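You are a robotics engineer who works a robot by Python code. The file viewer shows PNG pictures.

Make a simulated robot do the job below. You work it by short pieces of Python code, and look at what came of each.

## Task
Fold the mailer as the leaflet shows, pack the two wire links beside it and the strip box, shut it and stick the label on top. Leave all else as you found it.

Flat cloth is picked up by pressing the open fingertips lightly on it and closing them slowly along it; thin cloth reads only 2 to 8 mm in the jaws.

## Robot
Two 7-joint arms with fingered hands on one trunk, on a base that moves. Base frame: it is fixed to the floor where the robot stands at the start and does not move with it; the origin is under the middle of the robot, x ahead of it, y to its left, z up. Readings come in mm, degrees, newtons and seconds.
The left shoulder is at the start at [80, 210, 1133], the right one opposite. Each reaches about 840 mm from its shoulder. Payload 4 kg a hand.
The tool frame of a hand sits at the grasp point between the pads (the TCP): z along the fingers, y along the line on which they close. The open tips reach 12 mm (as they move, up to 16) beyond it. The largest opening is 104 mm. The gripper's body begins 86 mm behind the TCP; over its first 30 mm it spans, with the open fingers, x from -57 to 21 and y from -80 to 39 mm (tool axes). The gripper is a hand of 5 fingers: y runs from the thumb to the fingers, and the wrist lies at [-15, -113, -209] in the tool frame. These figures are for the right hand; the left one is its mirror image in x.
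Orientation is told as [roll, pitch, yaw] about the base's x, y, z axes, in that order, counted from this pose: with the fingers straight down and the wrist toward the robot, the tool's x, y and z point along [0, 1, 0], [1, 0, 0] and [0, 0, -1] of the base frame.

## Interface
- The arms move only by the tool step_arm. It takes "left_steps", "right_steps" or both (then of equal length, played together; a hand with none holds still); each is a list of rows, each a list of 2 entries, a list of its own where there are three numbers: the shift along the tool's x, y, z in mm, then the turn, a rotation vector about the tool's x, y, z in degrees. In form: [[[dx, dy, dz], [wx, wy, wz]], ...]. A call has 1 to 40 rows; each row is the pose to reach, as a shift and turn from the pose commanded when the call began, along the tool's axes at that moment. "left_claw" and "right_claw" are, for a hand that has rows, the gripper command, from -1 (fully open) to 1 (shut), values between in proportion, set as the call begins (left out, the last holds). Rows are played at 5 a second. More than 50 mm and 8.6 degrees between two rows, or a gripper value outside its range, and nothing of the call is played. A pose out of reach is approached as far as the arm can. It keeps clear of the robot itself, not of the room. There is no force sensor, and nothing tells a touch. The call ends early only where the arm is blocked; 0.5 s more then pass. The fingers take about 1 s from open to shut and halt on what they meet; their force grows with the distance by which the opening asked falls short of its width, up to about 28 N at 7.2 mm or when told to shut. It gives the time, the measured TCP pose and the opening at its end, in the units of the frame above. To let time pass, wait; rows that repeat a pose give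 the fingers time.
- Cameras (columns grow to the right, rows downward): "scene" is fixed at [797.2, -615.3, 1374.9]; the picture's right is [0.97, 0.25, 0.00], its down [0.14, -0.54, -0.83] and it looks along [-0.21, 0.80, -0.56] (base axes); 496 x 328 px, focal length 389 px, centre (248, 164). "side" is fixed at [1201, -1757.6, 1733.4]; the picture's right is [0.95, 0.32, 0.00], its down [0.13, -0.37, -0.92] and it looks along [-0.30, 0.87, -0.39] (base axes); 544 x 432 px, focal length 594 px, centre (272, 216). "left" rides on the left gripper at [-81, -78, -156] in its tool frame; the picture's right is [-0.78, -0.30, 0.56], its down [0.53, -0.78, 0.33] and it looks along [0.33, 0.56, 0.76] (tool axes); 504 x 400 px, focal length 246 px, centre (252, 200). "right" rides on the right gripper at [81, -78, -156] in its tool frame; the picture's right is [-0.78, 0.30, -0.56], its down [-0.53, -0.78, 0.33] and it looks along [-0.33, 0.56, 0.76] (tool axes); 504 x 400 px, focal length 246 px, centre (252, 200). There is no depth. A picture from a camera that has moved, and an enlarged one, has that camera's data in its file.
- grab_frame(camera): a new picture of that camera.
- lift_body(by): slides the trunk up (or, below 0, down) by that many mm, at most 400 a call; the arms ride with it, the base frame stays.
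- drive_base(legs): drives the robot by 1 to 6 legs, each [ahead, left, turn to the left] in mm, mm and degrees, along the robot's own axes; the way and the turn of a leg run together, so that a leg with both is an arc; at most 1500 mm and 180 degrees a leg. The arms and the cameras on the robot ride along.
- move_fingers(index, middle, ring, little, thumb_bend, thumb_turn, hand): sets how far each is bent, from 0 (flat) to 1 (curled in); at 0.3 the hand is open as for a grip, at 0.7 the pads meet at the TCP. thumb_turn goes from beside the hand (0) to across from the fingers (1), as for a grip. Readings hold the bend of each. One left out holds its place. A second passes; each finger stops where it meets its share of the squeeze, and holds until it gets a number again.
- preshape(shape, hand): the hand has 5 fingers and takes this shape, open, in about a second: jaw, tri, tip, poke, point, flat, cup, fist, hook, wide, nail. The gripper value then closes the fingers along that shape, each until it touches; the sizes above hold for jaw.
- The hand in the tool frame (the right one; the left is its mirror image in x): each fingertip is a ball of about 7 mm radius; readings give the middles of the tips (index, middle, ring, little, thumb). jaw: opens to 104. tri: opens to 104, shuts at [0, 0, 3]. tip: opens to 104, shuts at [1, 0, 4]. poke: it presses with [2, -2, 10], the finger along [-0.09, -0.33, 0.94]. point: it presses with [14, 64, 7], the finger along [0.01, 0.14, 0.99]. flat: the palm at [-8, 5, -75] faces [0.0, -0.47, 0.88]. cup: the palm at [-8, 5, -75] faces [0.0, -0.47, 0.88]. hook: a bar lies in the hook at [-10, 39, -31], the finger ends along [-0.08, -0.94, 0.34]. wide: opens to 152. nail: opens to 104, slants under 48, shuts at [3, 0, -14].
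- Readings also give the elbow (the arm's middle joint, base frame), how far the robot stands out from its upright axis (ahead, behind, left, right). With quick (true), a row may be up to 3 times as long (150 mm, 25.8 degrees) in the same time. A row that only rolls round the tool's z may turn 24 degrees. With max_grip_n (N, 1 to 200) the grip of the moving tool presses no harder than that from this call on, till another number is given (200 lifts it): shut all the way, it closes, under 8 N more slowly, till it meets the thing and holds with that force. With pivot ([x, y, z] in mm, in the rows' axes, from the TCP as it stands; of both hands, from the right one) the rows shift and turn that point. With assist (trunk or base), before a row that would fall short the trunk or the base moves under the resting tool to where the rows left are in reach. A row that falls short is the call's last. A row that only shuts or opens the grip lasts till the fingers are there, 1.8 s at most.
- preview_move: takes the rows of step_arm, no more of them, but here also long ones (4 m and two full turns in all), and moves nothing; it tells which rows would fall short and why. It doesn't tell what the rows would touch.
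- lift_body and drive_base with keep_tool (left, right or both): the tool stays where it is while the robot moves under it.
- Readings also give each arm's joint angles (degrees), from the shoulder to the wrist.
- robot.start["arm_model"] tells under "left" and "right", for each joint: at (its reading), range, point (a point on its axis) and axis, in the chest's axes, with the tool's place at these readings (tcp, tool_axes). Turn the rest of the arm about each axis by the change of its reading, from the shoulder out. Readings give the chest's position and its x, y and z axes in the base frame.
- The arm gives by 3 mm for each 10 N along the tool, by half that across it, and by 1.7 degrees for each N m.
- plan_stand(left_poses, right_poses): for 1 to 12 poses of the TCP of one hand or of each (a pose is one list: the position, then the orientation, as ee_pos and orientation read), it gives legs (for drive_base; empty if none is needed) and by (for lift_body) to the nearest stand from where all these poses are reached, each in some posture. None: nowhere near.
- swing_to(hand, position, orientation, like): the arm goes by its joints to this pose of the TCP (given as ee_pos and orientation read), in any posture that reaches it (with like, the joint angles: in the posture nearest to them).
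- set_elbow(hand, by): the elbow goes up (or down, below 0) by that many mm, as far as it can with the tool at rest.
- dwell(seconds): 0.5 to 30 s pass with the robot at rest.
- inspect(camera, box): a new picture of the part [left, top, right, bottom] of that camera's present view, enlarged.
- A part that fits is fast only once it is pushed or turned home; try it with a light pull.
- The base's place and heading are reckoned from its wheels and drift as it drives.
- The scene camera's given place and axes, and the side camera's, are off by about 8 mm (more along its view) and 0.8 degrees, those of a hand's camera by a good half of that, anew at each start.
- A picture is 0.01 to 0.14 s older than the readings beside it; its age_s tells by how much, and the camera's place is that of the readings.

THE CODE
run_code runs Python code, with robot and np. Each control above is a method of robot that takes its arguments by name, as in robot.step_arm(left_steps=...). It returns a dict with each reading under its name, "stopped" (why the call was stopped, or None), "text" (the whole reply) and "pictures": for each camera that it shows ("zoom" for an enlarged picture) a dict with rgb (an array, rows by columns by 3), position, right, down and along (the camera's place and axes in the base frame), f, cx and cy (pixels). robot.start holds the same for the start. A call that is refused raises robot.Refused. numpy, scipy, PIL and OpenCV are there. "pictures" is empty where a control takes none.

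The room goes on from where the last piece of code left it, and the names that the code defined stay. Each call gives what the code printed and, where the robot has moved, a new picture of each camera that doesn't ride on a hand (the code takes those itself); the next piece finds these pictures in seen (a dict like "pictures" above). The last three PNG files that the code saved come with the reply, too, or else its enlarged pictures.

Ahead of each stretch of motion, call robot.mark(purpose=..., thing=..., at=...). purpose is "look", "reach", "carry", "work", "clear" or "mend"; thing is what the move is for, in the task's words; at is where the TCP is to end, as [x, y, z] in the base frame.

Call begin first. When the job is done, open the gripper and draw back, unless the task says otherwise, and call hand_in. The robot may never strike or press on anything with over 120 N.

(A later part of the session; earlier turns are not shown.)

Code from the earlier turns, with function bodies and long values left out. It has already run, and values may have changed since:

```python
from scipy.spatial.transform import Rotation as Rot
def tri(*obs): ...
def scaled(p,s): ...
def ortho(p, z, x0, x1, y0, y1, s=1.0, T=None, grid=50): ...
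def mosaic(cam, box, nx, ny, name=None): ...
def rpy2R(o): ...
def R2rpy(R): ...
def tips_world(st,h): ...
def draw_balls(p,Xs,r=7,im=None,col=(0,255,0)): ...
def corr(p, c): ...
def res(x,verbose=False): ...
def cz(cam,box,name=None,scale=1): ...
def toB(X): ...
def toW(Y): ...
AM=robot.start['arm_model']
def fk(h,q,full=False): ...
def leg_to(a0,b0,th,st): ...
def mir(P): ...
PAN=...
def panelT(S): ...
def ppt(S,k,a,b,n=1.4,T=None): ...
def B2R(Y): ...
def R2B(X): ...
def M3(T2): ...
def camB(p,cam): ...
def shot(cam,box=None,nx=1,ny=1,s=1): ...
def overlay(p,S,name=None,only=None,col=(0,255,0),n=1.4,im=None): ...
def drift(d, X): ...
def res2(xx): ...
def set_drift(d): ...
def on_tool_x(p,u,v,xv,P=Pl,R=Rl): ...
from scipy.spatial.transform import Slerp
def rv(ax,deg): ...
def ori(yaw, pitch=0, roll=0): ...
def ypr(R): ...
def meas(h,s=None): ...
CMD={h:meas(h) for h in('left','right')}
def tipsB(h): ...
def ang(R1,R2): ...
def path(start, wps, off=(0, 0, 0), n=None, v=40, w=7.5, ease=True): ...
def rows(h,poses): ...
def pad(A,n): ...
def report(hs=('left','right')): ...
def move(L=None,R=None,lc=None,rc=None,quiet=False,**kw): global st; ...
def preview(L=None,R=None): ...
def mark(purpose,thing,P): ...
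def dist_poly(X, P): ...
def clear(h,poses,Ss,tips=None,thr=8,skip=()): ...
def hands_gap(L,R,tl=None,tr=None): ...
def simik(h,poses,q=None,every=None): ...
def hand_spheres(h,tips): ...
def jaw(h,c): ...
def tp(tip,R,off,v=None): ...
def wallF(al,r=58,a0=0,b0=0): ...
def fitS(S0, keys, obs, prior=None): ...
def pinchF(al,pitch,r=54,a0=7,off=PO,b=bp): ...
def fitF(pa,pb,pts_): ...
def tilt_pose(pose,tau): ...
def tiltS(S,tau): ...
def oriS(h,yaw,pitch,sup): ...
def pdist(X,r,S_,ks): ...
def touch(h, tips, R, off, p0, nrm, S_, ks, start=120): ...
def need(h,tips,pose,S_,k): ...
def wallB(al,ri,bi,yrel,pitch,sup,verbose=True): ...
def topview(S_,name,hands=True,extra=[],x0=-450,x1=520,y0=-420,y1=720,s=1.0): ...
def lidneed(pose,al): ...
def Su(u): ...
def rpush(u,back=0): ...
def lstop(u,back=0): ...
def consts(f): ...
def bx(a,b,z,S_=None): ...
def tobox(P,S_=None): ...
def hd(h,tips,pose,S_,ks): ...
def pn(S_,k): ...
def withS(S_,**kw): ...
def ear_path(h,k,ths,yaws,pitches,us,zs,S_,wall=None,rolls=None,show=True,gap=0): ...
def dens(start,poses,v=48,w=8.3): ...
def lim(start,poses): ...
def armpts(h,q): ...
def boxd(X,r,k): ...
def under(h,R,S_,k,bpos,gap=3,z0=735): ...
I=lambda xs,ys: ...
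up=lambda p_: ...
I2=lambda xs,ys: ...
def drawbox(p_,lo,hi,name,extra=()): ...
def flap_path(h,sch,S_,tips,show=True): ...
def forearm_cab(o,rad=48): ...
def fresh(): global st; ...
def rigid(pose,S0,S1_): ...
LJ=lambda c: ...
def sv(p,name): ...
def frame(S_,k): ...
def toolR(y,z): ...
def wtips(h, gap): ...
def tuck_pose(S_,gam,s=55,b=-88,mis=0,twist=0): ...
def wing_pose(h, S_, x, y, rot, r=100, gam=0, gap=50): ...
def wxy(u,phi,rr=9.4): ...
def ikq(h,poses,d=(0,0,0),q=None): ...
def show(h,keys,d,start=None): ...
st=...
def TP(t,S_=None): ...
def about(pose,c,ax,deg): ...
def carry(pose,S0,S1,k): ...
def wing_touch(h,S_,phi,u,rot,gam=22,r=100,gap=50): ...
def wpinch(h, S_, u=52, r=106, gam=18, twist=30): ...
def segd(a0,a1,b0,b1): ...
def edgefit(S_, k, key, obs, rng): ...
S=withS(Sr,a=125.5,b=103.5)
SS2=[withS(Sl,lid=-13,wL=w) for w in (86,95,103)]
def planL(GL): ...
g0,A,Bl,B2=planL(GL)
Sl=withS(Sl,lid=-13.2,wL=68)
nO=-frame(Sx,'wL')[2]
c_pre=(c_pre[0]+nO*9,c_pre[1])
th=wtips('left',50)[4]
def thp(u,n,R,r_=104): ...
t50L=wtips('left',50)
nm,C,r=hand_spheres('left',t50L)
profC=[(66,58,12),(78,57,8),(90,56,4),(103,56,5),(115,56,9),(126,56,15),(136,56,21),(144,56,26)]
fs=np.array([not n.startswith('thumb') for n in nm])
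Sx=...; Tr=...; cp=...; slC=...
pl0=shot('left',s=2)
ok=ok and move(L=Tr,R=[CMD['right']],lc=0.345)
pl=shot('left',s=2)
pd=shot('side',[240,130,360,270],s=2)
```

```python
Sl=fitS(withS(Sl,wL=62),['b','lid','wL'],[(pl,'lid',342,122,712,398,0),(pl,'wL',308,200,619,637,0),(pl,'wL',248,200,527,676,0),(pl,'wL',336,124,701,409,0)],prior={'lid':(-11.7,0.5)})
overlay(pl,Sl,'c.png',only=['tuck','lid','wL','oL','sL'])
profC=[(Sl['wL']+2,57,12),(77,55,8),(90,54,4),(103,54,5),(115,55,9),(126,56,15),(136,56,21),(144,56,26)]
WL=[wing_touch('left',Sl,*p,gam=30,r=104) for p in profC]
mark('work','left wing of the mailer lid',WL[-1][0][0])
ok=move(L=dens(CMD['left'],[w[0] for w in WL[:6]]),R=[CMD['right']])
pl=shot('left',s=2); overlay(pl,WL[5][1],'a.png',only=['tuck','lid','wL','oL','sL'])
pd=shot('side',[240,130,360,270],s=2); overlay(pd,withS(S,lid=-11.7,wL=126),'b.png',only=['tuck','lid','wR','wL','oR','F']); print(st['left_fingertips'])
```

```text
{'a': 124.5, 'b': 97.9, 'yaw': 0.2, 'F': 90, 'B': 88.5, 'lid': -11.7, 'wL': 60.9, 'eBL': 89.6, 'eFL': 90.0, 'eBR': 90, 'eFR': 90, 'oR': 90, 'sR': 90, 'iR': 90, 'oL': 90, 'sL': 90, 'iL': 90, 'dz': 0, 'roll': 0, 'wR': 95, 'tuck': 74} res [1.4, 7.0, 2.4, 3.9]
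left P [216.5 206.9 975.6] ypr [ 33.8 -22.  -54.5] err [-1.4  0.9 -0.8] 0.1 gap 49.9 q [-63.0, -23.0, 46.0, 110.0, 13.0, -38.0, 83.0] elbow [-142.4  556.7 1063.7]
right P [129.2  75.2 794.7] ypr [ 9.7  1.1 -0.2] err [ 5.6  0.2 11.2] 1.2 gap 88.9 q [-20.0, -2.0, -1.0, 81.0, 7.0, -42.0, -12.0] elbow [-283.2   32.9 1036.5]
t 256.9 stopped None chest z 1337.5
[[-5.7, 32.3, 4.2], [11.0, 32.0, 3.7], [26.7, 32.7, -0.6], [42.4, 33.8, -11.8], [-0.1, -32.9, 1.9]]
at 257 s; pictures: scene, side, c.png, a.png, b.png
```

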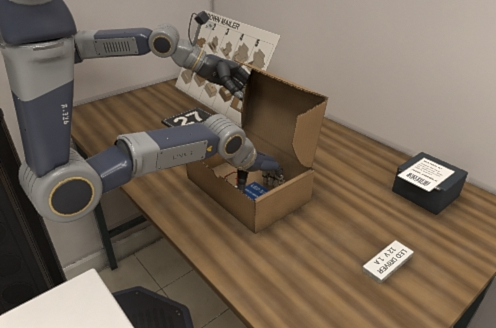

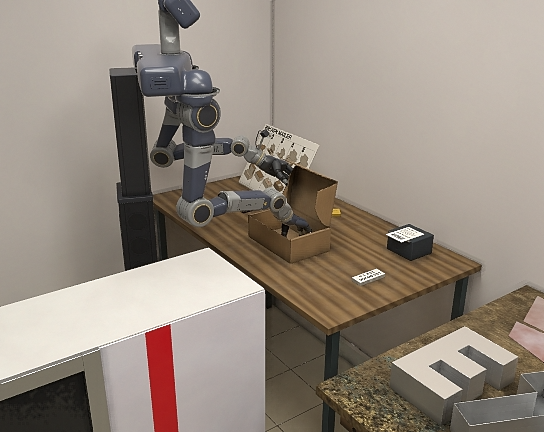

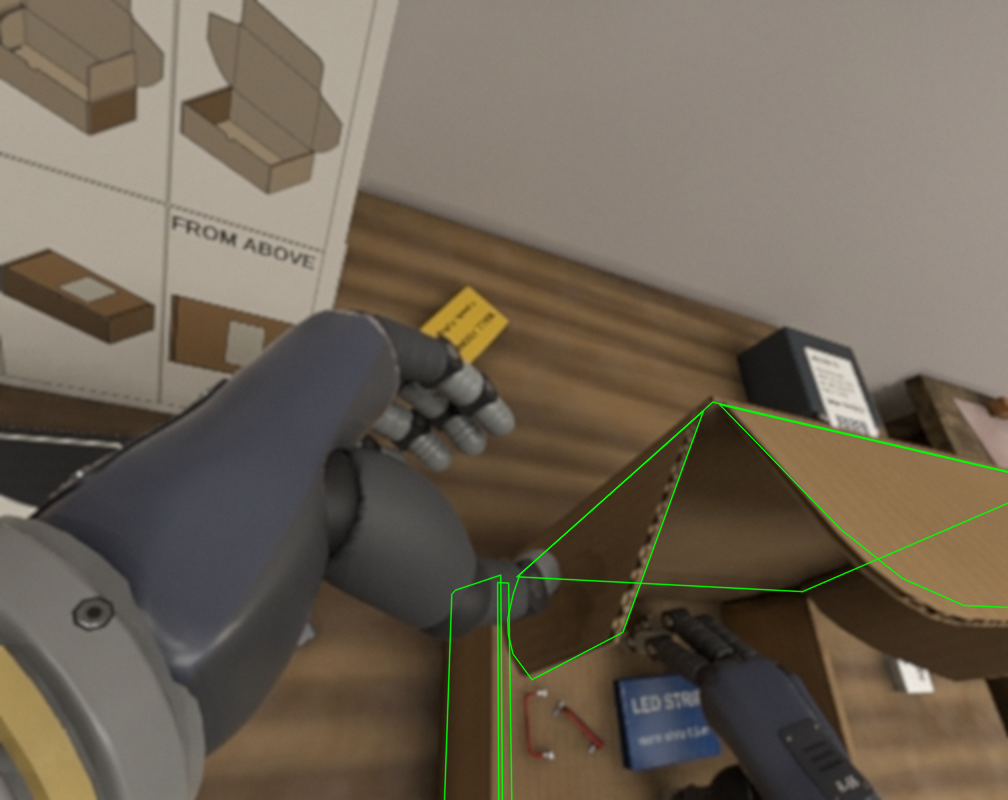

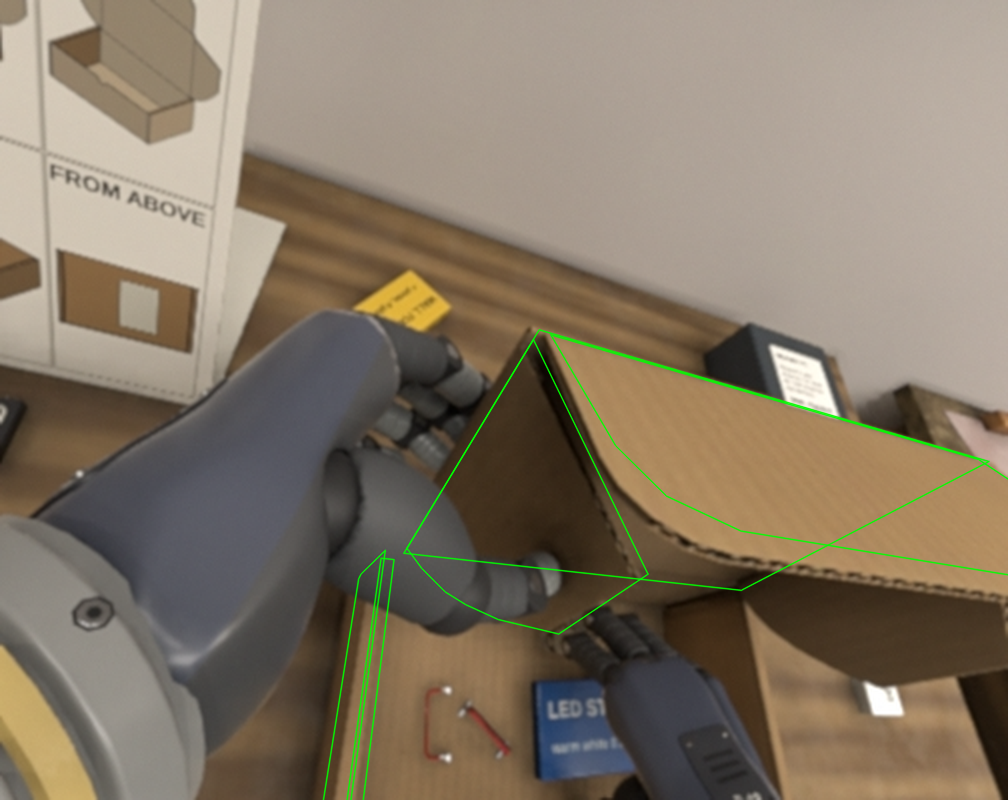

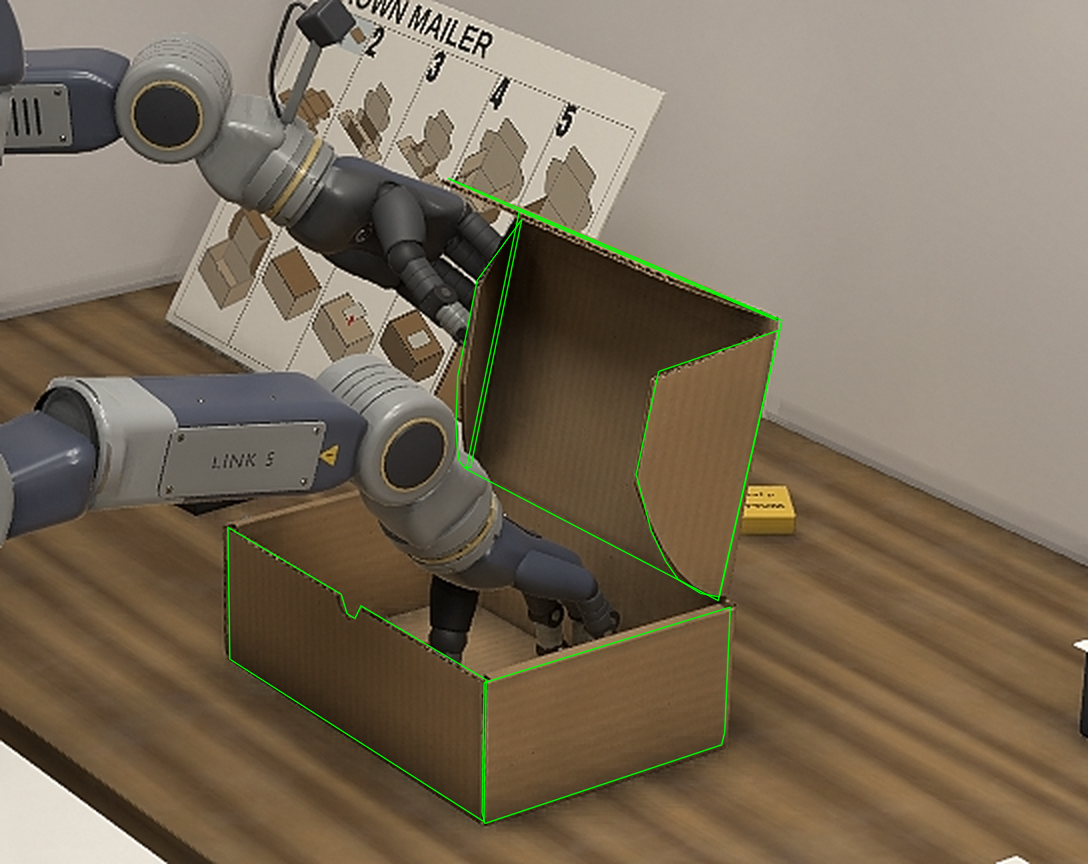

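```python
ok=move(L=dens(CMD['left'],[w[0] for w in WL[6:]]),R=[CMD['right']])
pl=shot('left',s=2); overlay(pl,WL[-1][1],'a.png',only=['tuck','lid','wL','oL','sL'])
pd=shot('side',[275,140,325,210],s=2); overlay(pd,withS(S,lid=-11.7,wL=144),'b.png',only=['lid','wL']); print(st['left_fingertips'])
```

```text
left P [224.1 200.4 975. ] ypr [ 42.1 -19.1 -52.5] err [-1.2  3.1  0.3] 0.4 gap 50.5 q [-54.0, -16.0, 33.0, 110.0, -11.0, -45.0, 102.0] elbow [-149.   526.  1052.7]
right P [128.2  76.8 794.6] ypr [ 9.7  1.2 -0.2] err [ 4.6  1.8 11.1] 1.3 gap 86.0 q [-20.0, -2.0, -1.0, 81.0, 7.0, -42.0, -12.0] elbow [-283.2   32.9 1036.5]
t 257.8 stopped None chest z 1337.4
[[-5.7, 32.3, 4.2], [11.0, 32.0, 3.7], [26.8, 33.8, 0.1], [42.4, 33.8, -11.8], [0.9, -33.1, 1.6]]
at 258 s; pictures: scene, side, a.png, b.png
```

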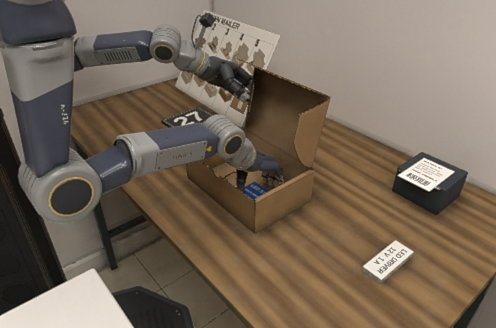

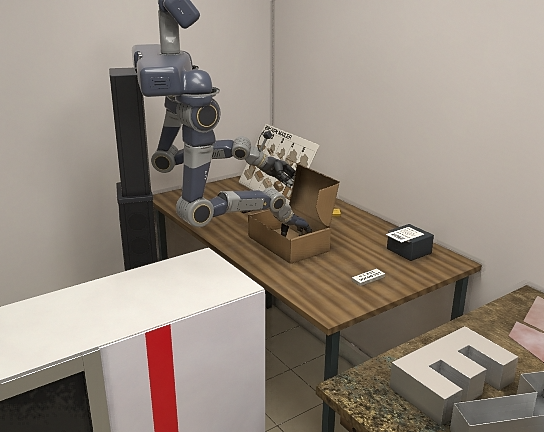

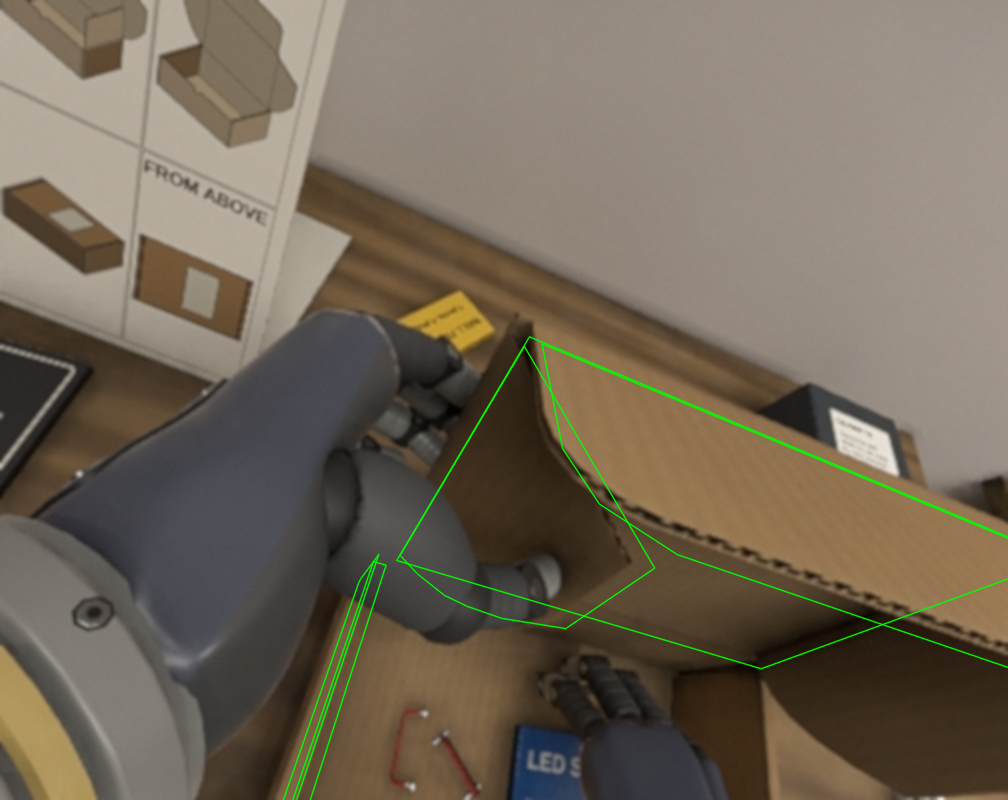

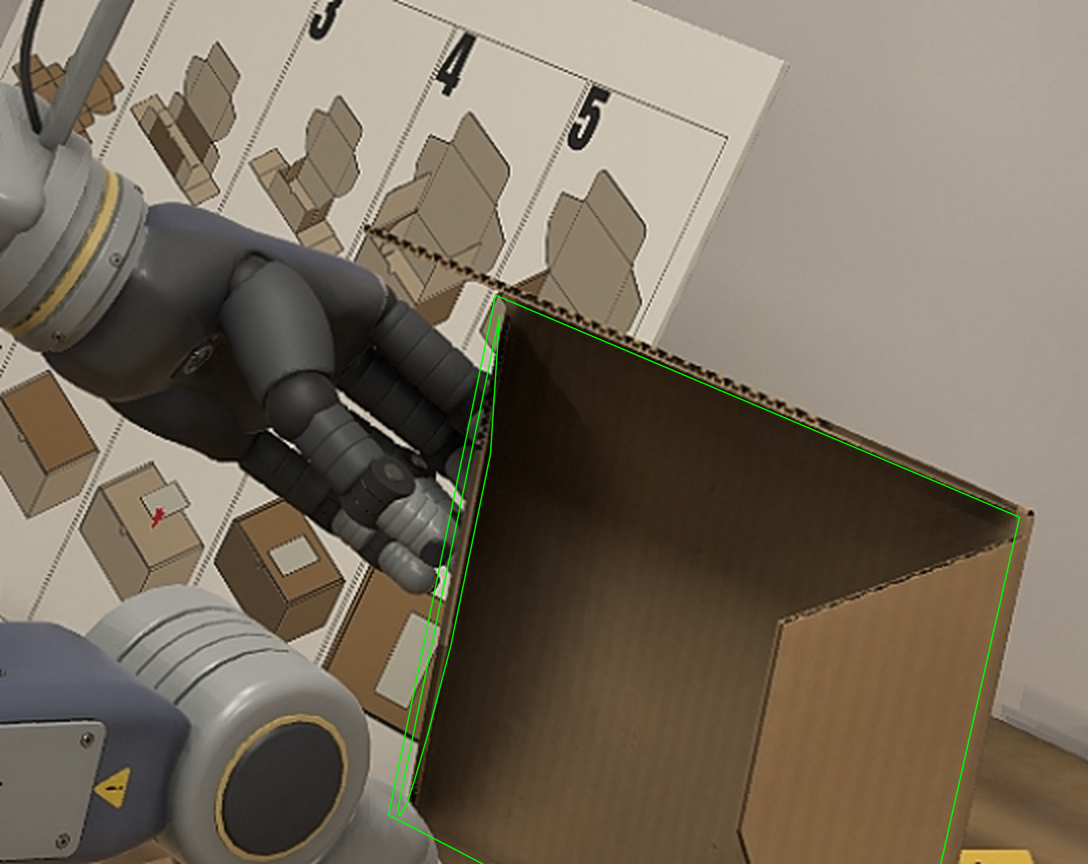

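```python
S6=fitS(withS(Sl,wL=136,lid=-14),['b','lid','wL'],[(pl,'lid',342,122,520,317,0),(pl,'wL',308,200,632,563,0),(pl,'wL',248,200,549,617,0)])
Tl=panelT(S6)['lid'];print(np.round((tipsB('left')-Tl[1])@Tl[0]-[174.3,122,0],1))
Tw=panelT(S6)['wL'];print(np.round((tipsB('left')[4]-Tw[1])@Tw[0]-[174.3,122,0],1))
overlay(pl,S6,'a.png',only=['lid','wL'])
```

```text
{'a': 124.5, 'b': 102.1, 'yaw': 0.2, 'F': 90, 'B': 88.5, 'lid': -13.9, 'wL': 139.4, 'eBL': 89.6, 'eFL': 90.0, 'eBR': 90, 'eFR': 90, 'oR': 90, 'sR': 90, 'iR': 90, 'oL': 90, 'sL': 90, 'iL': 90, 'dz': 0, 'roll': 0, 'wR': 95, 'tuck': 74} res [1.2, 3.2, 12.7]
[[109.2 -15.8 -14.4]
 [ 94.9  -8.  -10.9]
 [ 82.9   2.7  -8.2]
 [ 75.   19.1  -0.7]
 [102.  -39.4  46.6]]
[102.   60.2  -9.8]
at 258 s; pictures: a.png
```

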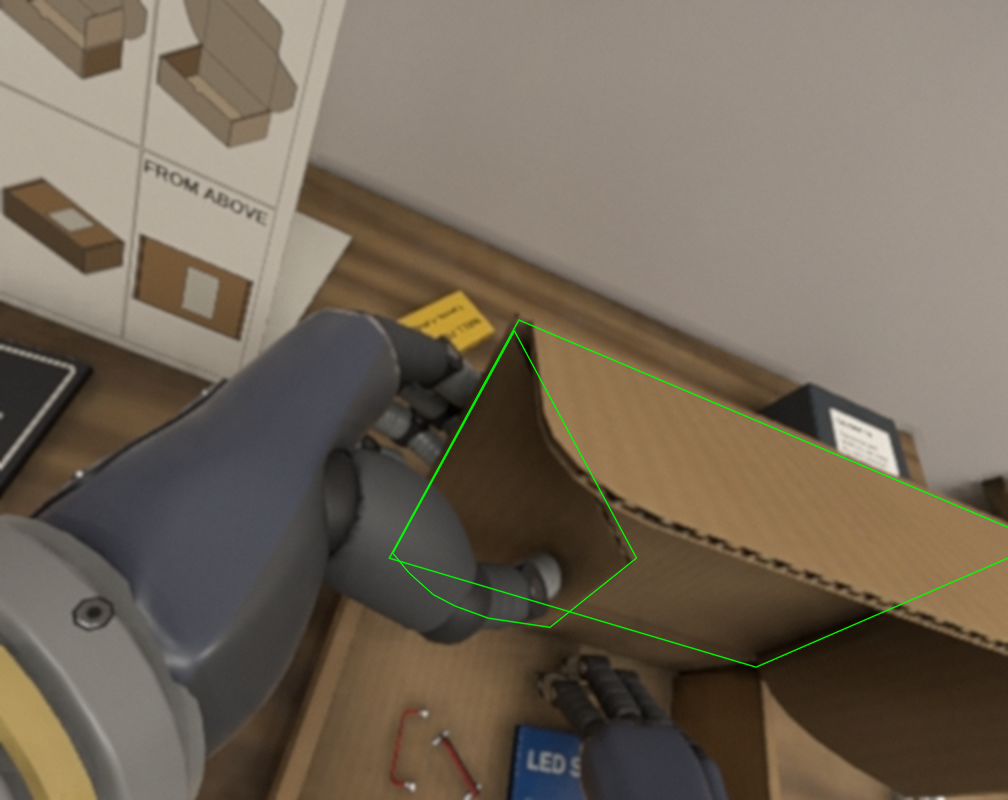

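```python
ebl=frame(S6,'lid')[1]
ok=move(L=[(CMD['left'][0]-ebl*4,CMD['left'][1]),(CMD['left'][0]-ebl*7,CMD['left'][1])],R=[CMD['right']])
Tl=panelT(S6)['lid'];t_=(tipsB('left')[4]-Tl[1])@Tl[0]-[174.3,122,0];print(t_,np.degrees(np.arctan2(t_[2],t_[1])+np.arcsin(9.8/np.hypot(t_[1],t_[2]))))
pl=shot('left',s=2); overlay(pl,withS(S6,wL=144),'a.png',only=['lid','wL'])
Sb=withS(S6,a=125.5,b=102.5,lid=-12.5,wL=94,tuck=78)
def stop_pose(S_,bf=58,z=848,rot=-36,gam=26,gap=120):
    ea,eb,ez=frame(S_,'base');c,s=np.cos(np.radians(rot)),np.sin(np.radians(rot))
    z0=-c*eb+s*ea;y0=c*ea+s*eb
    R=toolR(y0,np.cos(np.radians(gam))*z0-np.sin(np.radians(gam))*ez)
    T=wtips('left',gap)
    return touch('left',T,R,T[0],bx(88,bf,z,S_),ea,S_,['B'],start=40)+(T,)
for rot,gam,gap in ((-36,26,120),(-40,20,115),(-45,26,110),(-40,30,104)):
    pz_,n_,c_,T=stop_pose(Sb,rot=rot,gam=gam,gap=gap)
    print(rot,gam,gap,n_,np.round(tobox(c_,Sb)),'thumb',np.round(tobox(pz_[0]+pz_[1]@T[4],Sb)),'mid',np.round(tobox(pz_[0]+pz_[1]@T[1],Sb)))
    clear('left',[pz_],Sb,tips=T,thr=25,skip=('B',))
    o=ikq('left',path(CMD['left'],[pz_]));print('   ',np.round(o[-1][0]),np.round(o[-1][1]),np.round(o[-1][2]),round(o[-1][3],3))
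```

```text
left P [224.2 194.6 974.9] ypr [ 41.7 -19.  -52.7] err [-1.1  4.2  0.2] 0.6 gap 50.8 q [-54.0, -15.0, 32.0, 110.0, -12.0, -45.0, 101.0] elbow [-147.   518.7 1050.6]
right P [128.8  76.3 793. ] ypr [ 9.7  1.2 -0.4] err [5.2 1.3 9.5] 1.3 gap 86.4 q [-20.0, -2.0, -1.0, 81.0, 7.0, -42.0, -12.0] elbow [-285.1   35.2 1037. ]
t 258.7 stopped None chest z 1337.4
[100.5 -46.6  46.8] 143.4076098183991
-36 26 120 index_tip [ 97.  58. 848.] thumb [-11. 140. 843.] mid [101.  64. 833.]
left near: {'lid': (4.2, 'index', 0), 'wL': (6.2, 'index', 0), 'eBL': (8.1, 'thumb', 0), 'eFL': (1.2, 'thumb_tip', 0), 'oL': (-2.3, 'thumb_tip', 0), 'sL': (14.4, 'thumb', 0), 'iL': (4.7, 'thumb_tip', 0), 'table': (23.8, 'little_tip', 0)}
    [-107.  -25.   90.   54.  -65.   57.  138.] [ -53.  544. 1066.] [192. 443. 922.] 0.095
-40 20 115 index_tip [ 97.  58. 848.] thumb [ -2. 144. 843.] mid [100.  62. 832.]
left near: {'lid': (9.6, 'index', 0), 'wL': (14.5, 'index', 0), 'eBL': (6.6, 'thumb_tip', 0), 'eFL': (5.2, 'thumb_tip', 0), 'oL': (1.4, 'thumb_tip', 0), 'sL': (18.5, 'thumb', 0), 'iL': (8.4, 'thumb_tip', 0), 'table': (20.3, 'little_tip', 0)}
    [-107.  -30.   90.   43.  -50.   64.  132.] [ -39.  562. 1077.] [199. 511. 901.] 0.464
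-45 26 110 index_tip [ 97.  58. 848.] thumb [ 10. 149. 843.] mid [101.  63. 833.]
left near: {'lid': (9.9, 'index', 0), 'wL': (18.6, 'index', 0), 'eBL': (9.4, 'thumb_tip', 0), 'eFL': (15.3, 'thumb_tip', 0), 'oL': (6.5, 'thumb_tip', 0), 'sL': (19.8, 'thumb', 0), 'iL': (13.5, 'thumb_tip', 0), 'table': (23.8, 'little_tip', 0)}
    [-107.  -33.   90.   46.  -55.   63.  133.] [ -31.  573. 1085.] [216. 519. 922.] 0.528
-40 30 104 index_tip [ 97.  58. 848.] thumb [  7. 137. 843.] mid [102.  64. 833.]
left near: {'lid': (7.5, 'index', 0), 'wL': (13.3, 'index', 0), 'eBL': (-2.1, 'thumb_tip', 0), 'eFL': (5.8, 'thumb_tip', 0), 'oL': (-5.0, 'thumb_tip', 0), 'sL': (10.9, 'thumb', 0), 'iL': (2.0, 'thumb_tip', 0)}
    [-107.  -29.   90.   54.  -65.   56.  139.] [ -42.  559. 1075.] [209. 467. 936.] 0.284
at 259 s; pictures: scene, side, a.png
```

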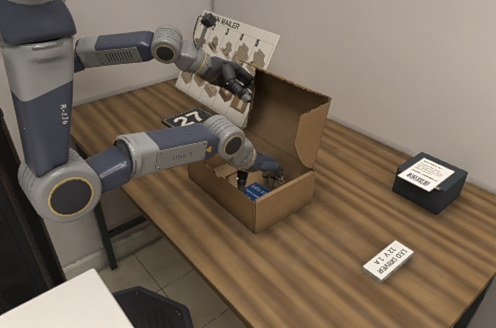

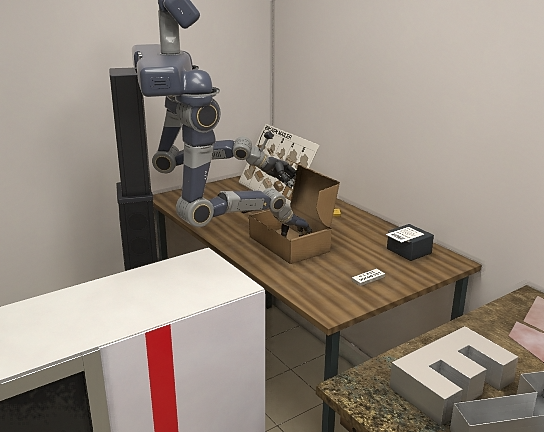

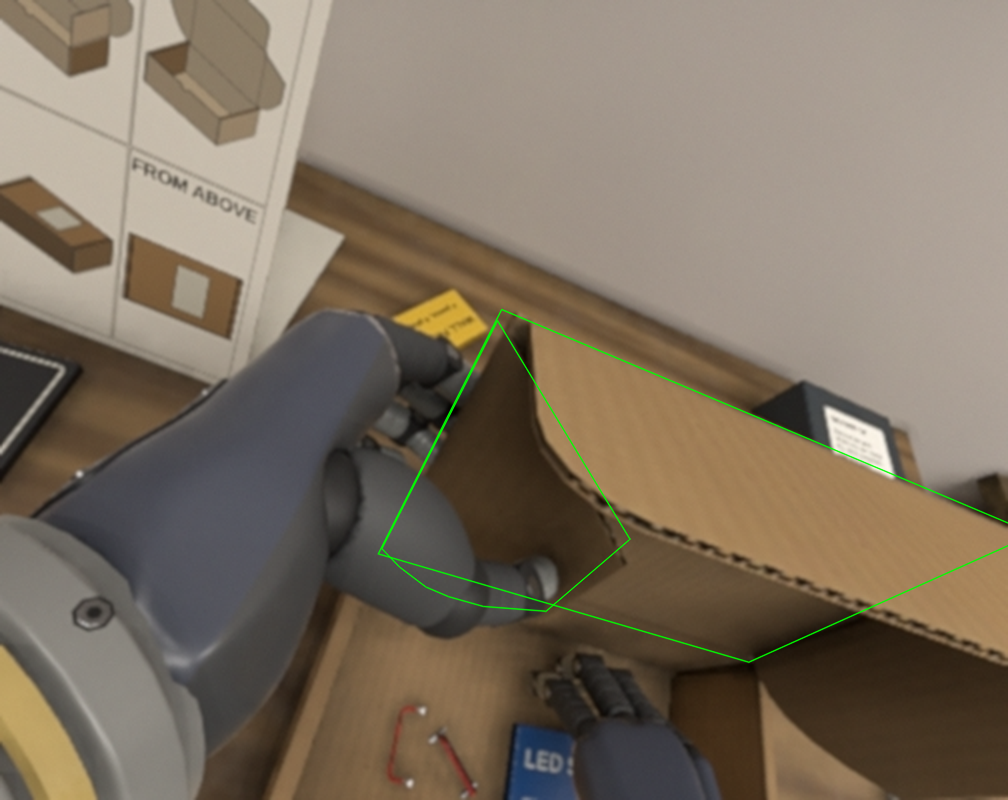

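```python
erl=frame(S6,'lid')[0]; cpv=tipsB('left')[1]
base=CMD['left']
E=[about((base[0]+ebl*d,base[1]),cpv+ebl*d,erl,a_) for d,a_ in ((2.5,3),(4.5,6.5))]
print([np.round((e[0]+e[1]@th-Tl[1])@Tl[0]-[174.3,122,0],1) for e in [base]+E])
ok=move(L=E,R=[CMD['right']])
pl=shot('left',s=2); sv(pl,'a.png')
pd=shot('side',[240,130,360,270],s=2); overlay(pd,withS(S,lid=-13,wL=144),'b.png',only=['lid','wR','wL','oR','F'])
```

```text
[array([102.4, -51. ,  44.5]), array([102.4, -51.3,  42.5]), array([102.4, -52.5,  40. ])]
left P [225.7 197.2 975.3] ypr [ 46.2 -17.1 -51.3] err [-2.   5.4  1.3] 0.8 gap 51.6 q [-53.0, -13.0, 28.0, 110.0, -22.0, -51.0, 110.0] elbow [-147.1  506.8 1048. ]
right P [128.8  75.8 793.2] ypr [ 9.6  1.1 -0.4] err [5.2 0.8 9.7] 1.3 gap 88.5 q [-20.0, -2.0, -1.0, 81.0, 7.0, -42.0, -12.0] elbow [-283.9   34.9 1038.9]
t 259.7 stopped None chest z 1334.1
at 260 s; pictures: scene, side, a.png, b.png
```

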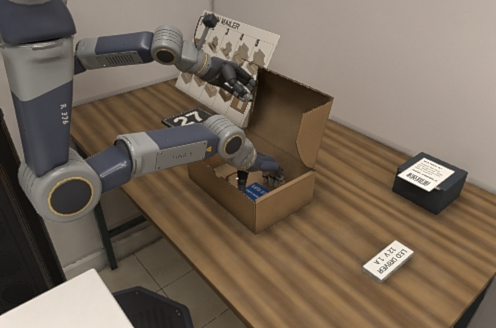

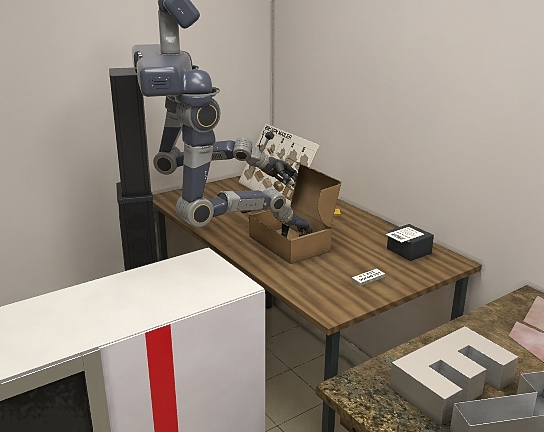

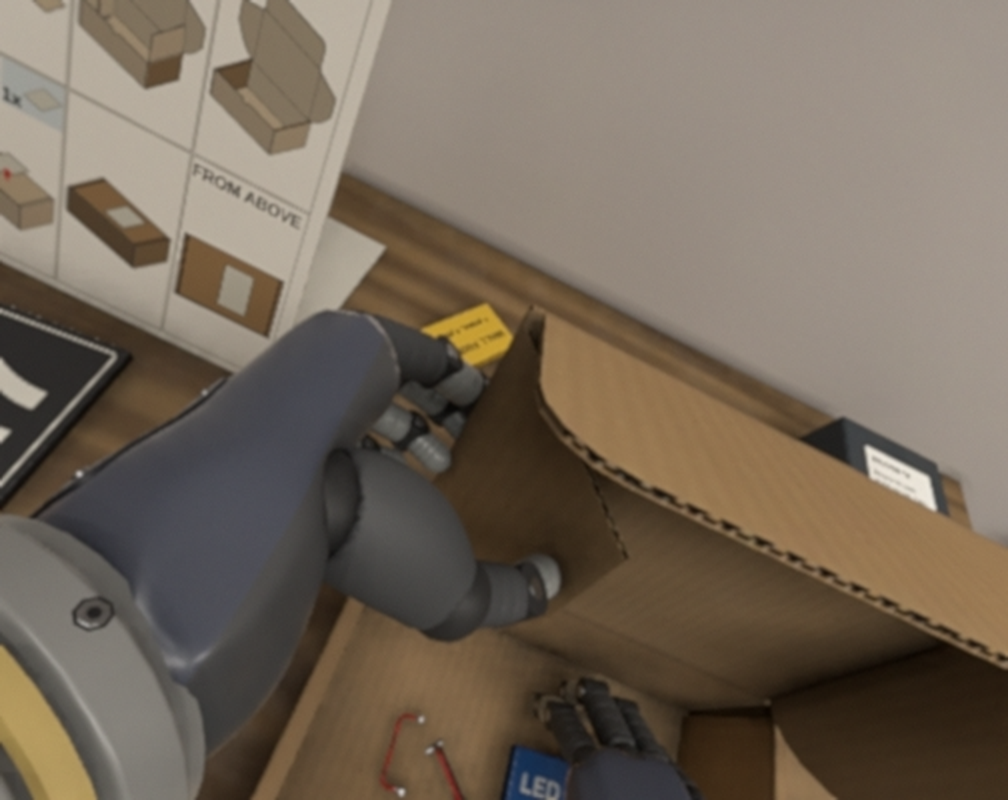

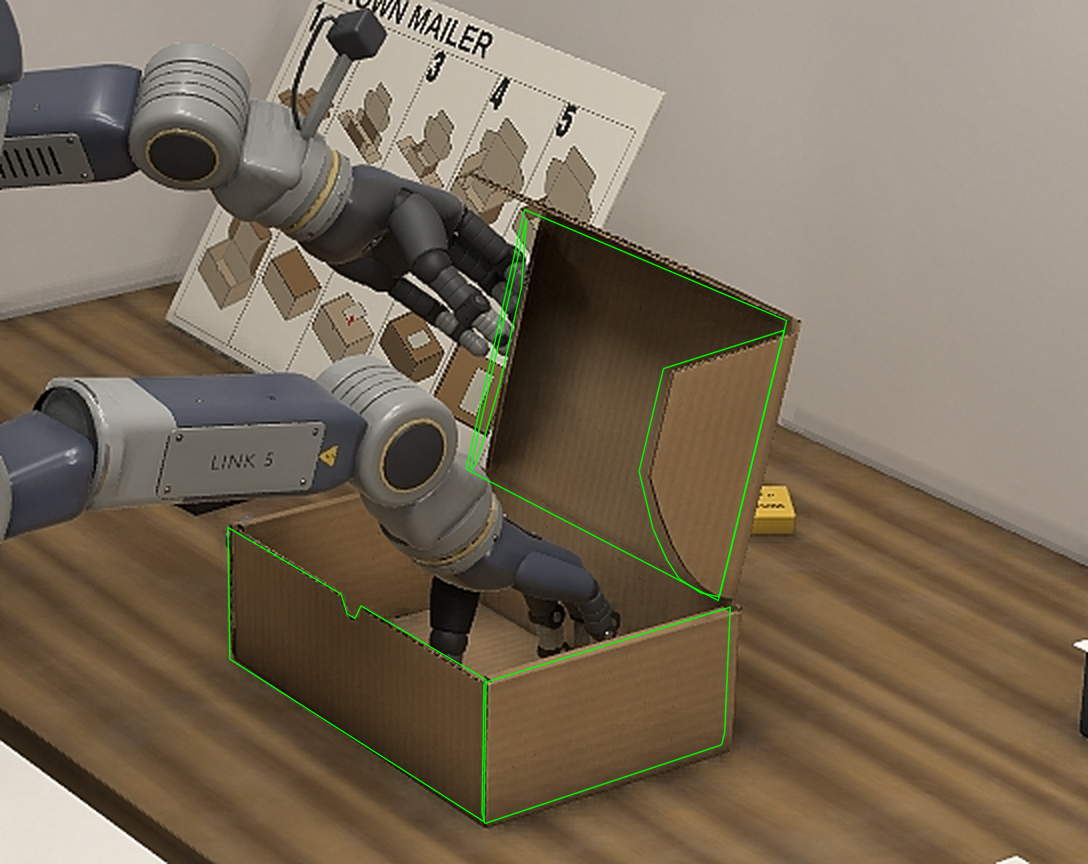

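```python
ps=shot('scene',[180,50,350,245],s=2.2)
S=fitS(withS(S,lid=-14.5),['a','b','yaw','lid'],[(pd,'oR',-88,-221,487,684),(pd,'F',-174.2,130,236,526),(pd,'base',-86.5,133.5,236,658),(pd,'base',-86.5,-133.5,487,825),(pd,'oR',88,-221,737,609),(pd,'base',86.5,-133.5,730,748),(pd,'lid',342,-122,798,321,0)])
S7=fitS(withS(S,wL=142),['a','b','wL'],[(pl,'lid',342,122,531,308,0),(pl,'wL',308,200,626,557,0),(pl,'lid',176,-122,768,704,0)])
Tl=panelT(S7)['lid'];t_=(tipsB('left')[4]-Tl[1])@Tl[0]-[174.3,122,0];print(t_,np.degrees(np.arctan2(t_[2],t_[1])+np.arcsin(9.8/np.hypot(t_[1],t_[2]))))
overlay(pl,S7,'a.png',only=['lid','wL','oL','sL'])
# posture search for the stop pose
Sb=withS(S7,lid=-13,wL=94,tuck=78)
rng=np.random.default_rng(0)
def iks(h,pose,n=40):
    rg_=np.array(AM[h]['range']);out=[]
    for i in range(n):
        q0=rg_[:,0]+(rg_[:,1]-rg_[:,0])*(0.2+0.6*rng.random(7));o=ikq(h,[pose]*6,q=q0)[-1]
        if o[3]<0.003: out.append((np.minimum(o[0]-rg_[:,0],rg_[:,1]-o[0]).min(),o))
    return sorted(out,key=lambda x:-x[0])
pz_,n_,c_,T=stop_pose(Sb,rot=-42,gam=22,gap=115)
for m,o in iks('left',pz_)[:6]: print(round(m),np.round(o[0]),np.round(o[1]),np.round(o[2]))
```

```text
{'a': 128.0, 'b': 99.5, 'yaw': -0.9, 'F': 90, 'B': 88.5, 'lid': -13.4, 'wL': 0, 'eBL': 89.6, 'eFL': 90.0, 'eBR': 90, 'eFR': 90, 'oR': 90, 'sR': 90, 'iR': 90, 'oL': 90, 'sL': 90, 'iL': 90, 'dz': 0, 'roll': 0, 'wR': 95, 'tuck': 74} res [0.3, 1.4, 3.6, 1.6, 1.6, 1.1, 3.0]
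{'a': 131.0, 'b': 101.1, 'yaw': -0.9, 'F': 90, 'B': 88.5, 'lid': -13.4, 'wL': 139.6, 'eBL': 89.6, 'eFL': 90.0, 'eBR': 90, 'eFR': 90, 'oR': 90, 'sR': 90, 'iR': 90, 'oL': 90, 'sL': 90, 'iL': 90, 'dz': 0, 'roll': 0, 'wR': 95, 'tuck': 74} res [0.7, 0.4, 2.6]
[101.7 -44.6  50.8] 139.62270757939717
37 [ 52.  34. -87.  39. -47.  65. 131.] [  18.  536. 1085.] [237. 429. 908.]
37 [ 48.  27. -63.  39. 110. -71. -45.] [  -9.  507. 1062.] [237. 429. 908.]
36 [ 47.  26. -60.  39. -72.  72. 136.] [ -12.  502. 1060.] [237. 429. 908.]
35 [ 34.  21. -27.  39. -93.  79. 137.] [ -27.  462. 1048.] [237. 429. 908.]
35 [ 34.  21. -28.  39. -92.  79. 137.] [ -27.  463. 1048.] [237. 429. 908.]
30 [  17.   20.    5.   39. -109.   85.  136.] [ -30.  426. 1045.] [237. 429. 908.]
at 260 s; pictures: a.png
```

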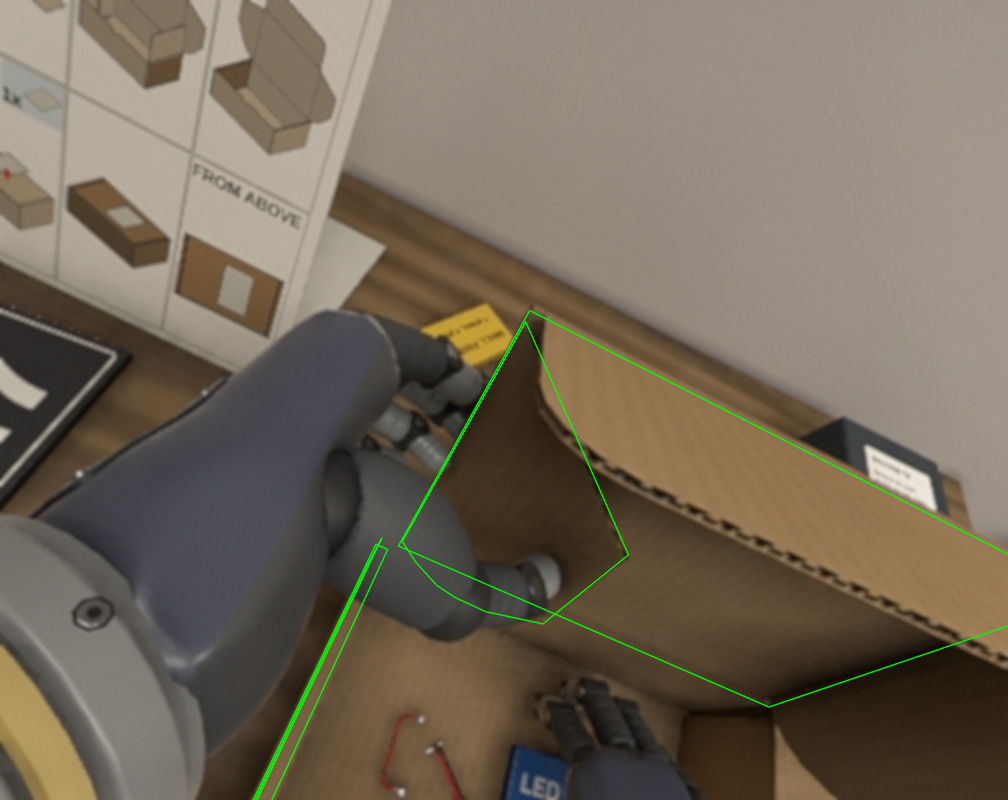

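```python
S7=withS(S7,a=129.5,b=101,lid=-13)
back=[wing_touch('left',S7,*p,gam=30,r=102)[0] for p in [(132,63,26),(120,61,19),(106,59,12),(92,58,5)]]
Sb=withS(S7,wL=94,tuck=78)
stp,n_,c_,Tst=stop_pose(Sb,bf=60,z=846,rot=-40,gam=24,gap=118)
ea,eb_,ez=frame(Sb,'base')
stp=(stp[0]+ea*1.5,stp[1])
sl=Slerp([0,1],Rot.from_matrix([back[-1][1],stp[1]]))
B1=dens(CMD['left'],back)
Go=path(B1[-1],[(back[-1][0]+eb_*28+ea*2,sl(0.12).as_matrix(),24),(bx(85,205,935,Sb),sl(0.6).as_matrix(),32),(stp[0]+eb_*62+ea*16+ez*10,stp[1],32),(stp[0]+eb_*14+ea*9,stp[1],28),stp+(10,)])
print(len(B1),len(Go))
clear('left',Go,Sb,tips=Tst,thr=25); clear('left',Go[:2],Sb,thr=25)
o=simik('left',B1+Go,every=3)
preview(L=B1+Go,R=[CMD['right']])
```

```text
4 11
left near: {'leaflet': (21.8, 'middle', 3), 'B': (1.5, 'index_tip', 10), 'lid': (9.9, 'index', 10), 'wL': (13.4, 'index', 10), 'eBL': (10.5, 'thumb_tip', 10), 'oL': (5.6, 'thumb_tip', 10), 'iL': (12.6, 'thumb_tip', 10), 'table': (20.5, 'little_tip', 9), 'eFL': (9.2, 'thumb_tip', 10), 'sL': (20.5, 'index', 10)}
left near: {'lid': (24.2, 'index_tip', 0), 'wL': (23.2, 'index_tip', 0)}
left 0 q [-53.0, -16.0, 34.0, 111.0, -6.0, -46.0, 97.0] elb [-152.   521.2 1049.5] wr [  68.   325.5 1110.6] e 0.0
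left 3 q [-70.0, -27.0, 62.0, 105.0, 50.0, -40.0, 51.0] elb [-130.6  575.1 1070.1] wr [ 121.8  414.1 1097. ] e 0.0
left 6 q [-80.0, -39.0, 73.0, 88.0, 101.0, -45.0, 2.0] elb [ -99.9  624.7 1103.5] wr [ 172.   504.5 1058.7] e 0.0
left 9 q [-101.0, -34.0, 89.0, 58.0, 116.0, -65.0, -33.0] elb [ -43.9  586.1 1085.3] wr [222.6 516.1 965.1] e 0.001
left 12 q [-107.0, -33.0, 90.0, 44.0, 128.0, -64.0, -48.0] elb [ -30.6  574.3 1082.4] wr [213.8 528.2 913.6] e 0.463
left 14 q [-107.0, -31.0, 90.0, 47.0, 126.0, -61.0, -46.0] elb [ -35.9  567.2 1076.8] wr [208.9 506.4 913.3] e 0.452
every row is in reach
left fingertips at the last pose, as now bent (base frame): [[586.0, 232.0, 845.0], [588.0, 239.0, 829.0], [582.0, 249.0, 816.0], [580.0, 266.0, 808.0], [521.0, 221.0, 841.0]]
right fingertips at the last pose, as now bent (base frame): [[644.0, 154.0, 779.0], [659.0, 147.0, 779.0], [674.0, 140.0, 783.0], [689.0, 134.0, 799.0], [606.0, 59.0, 780.0]]
at 260 s; pictures: scene, side
```

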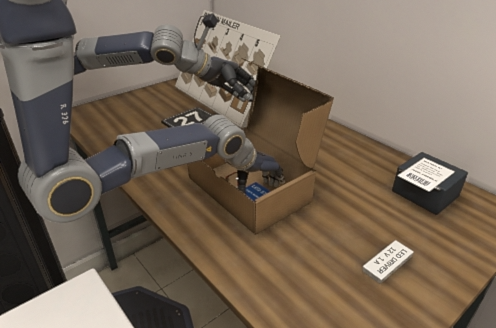

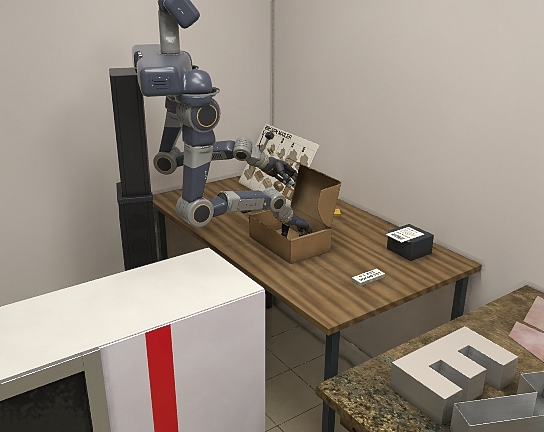

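```python
mark('clear','left wing of the mailer lid',Go[1][0])
ok=move(L=B1+Go[:2],R=[CMD['right']])
pl=shot('left',s=2); overlay(pl,Sb,'a.png',only=['lid','wL','oL','sL','tuck','wR'])
pd=shot('side',[240,130,360,270],s=2); overlay(pd,withS(S,lid=-12.5,wL=94,tuck=78),'b.png',only=['lid','wR','wL','oR','F','tuck'])
```

```text
left P [223.8 275.4 970.5] ypr [ 12.8 -22.4 -59.6] err [ 0.4 -1.1 -1.7] 0.5 gap 49.6 q [-80.0, -44.0, 66.0, 96.0, 93.0, -32.0, 19.0] elbow [ -93.4  642.7 1124.4]
right P [130.3  74.5 793.2] ypr [ 9.9  1.1 -0.3] err [ 6.7 -0.5  9.7] 1.1 gap 87.9 q [-20.0, -2.0, -1.0, 81.0, 8.0, -42.0, -13.0] elbow [-281.9   35.5 1036.8]
t 261.4 stopped None chest z 1335.0
at 261 s; pictures: scene, side, a.png, b.png
```

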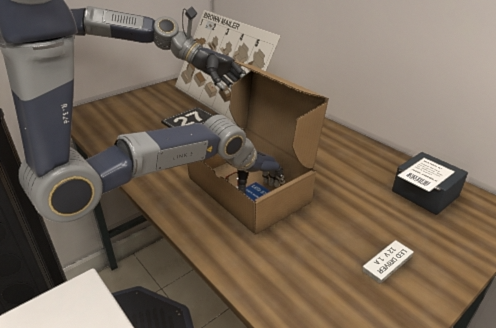

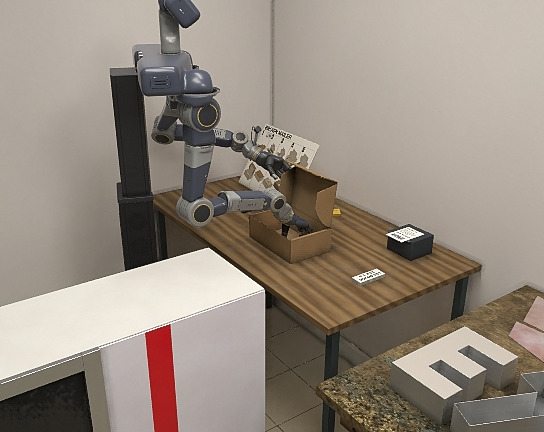

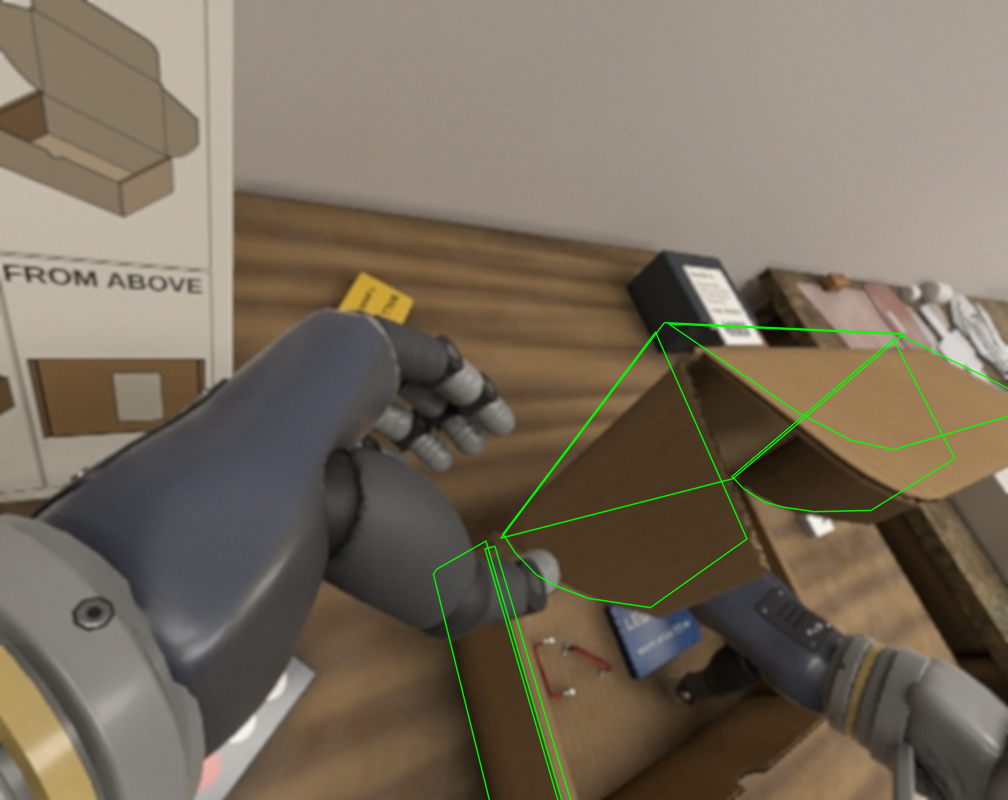

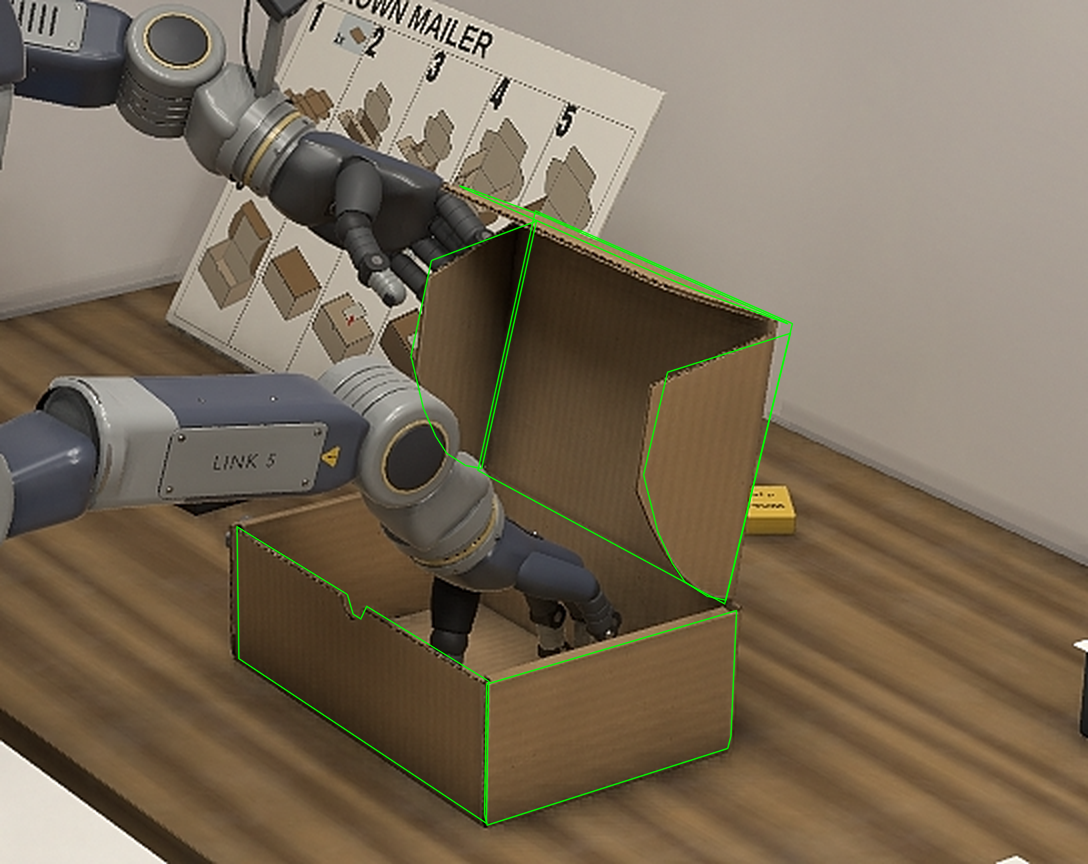

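```python
zd=shot('side',[285,140,355,215],s=2); sv(zd,'b.png')
zl=shot('left',[240,160,440,330],s=2); sv(zl,'a.png')
S=fitS(withS(S,lid=-8,wL=94,tuck=76),['lid','wL','wR'],[(pd,'lid',342,-122,776,322,0),(pd,'wL',308,200,432,270,0),(pd,'wR',308,-200,651,386,0)])
S8=fitS(withS(Sb,lid=S['lid']),['a','b','wL'],[(pl,'lid',342,122,697,351,0),(pl,'wL',308,200,767,573,0),(pl,'lid',176,-122,733,480,0)])
overlay(zl,S8,'c.png',only=['lid','wL','oL','sL','tuck','wR'])
```

```text
{'a': 128.0, 'b': 99.5, 'yaw': -0.9, 'F': 90, 'B': 88.5, 'lid': -7.8, 'wL': 105.2, 'eBL': 89.6, 'eFL': 90.0, 'eBR': 90, 'eFR': 90, 'oR': 90, 'sR': 90, 'iR': 90, 'oL': 90, 'sL': 90, 'iL': 90, 'dz': 0, 'roll': 0, 'wR': 94.9, 'tuck': 76} res [1.7, 6.6, 2.1]
{'a': 128.8, 'b': 95.2, 'yaw': -0.9, 'F': 90, 'B': 88.5, 'lid': -7.8, 'wL': 97.1, 'eBL': 89.6, 'eFL': 90.0, 'eBR': 90, 'eFR': 90, 'oR': 90, 'sR': 90, 'iR': 90, 'oL': 90, 'sL': 90, 'iL': 90, 'dz': 0, 'roll': 0, 'wR': 95, 'tuck': 78} res [1.9, 1.8, 5.7]
at 261 s; pictures: b.png, a.png, c.png
```

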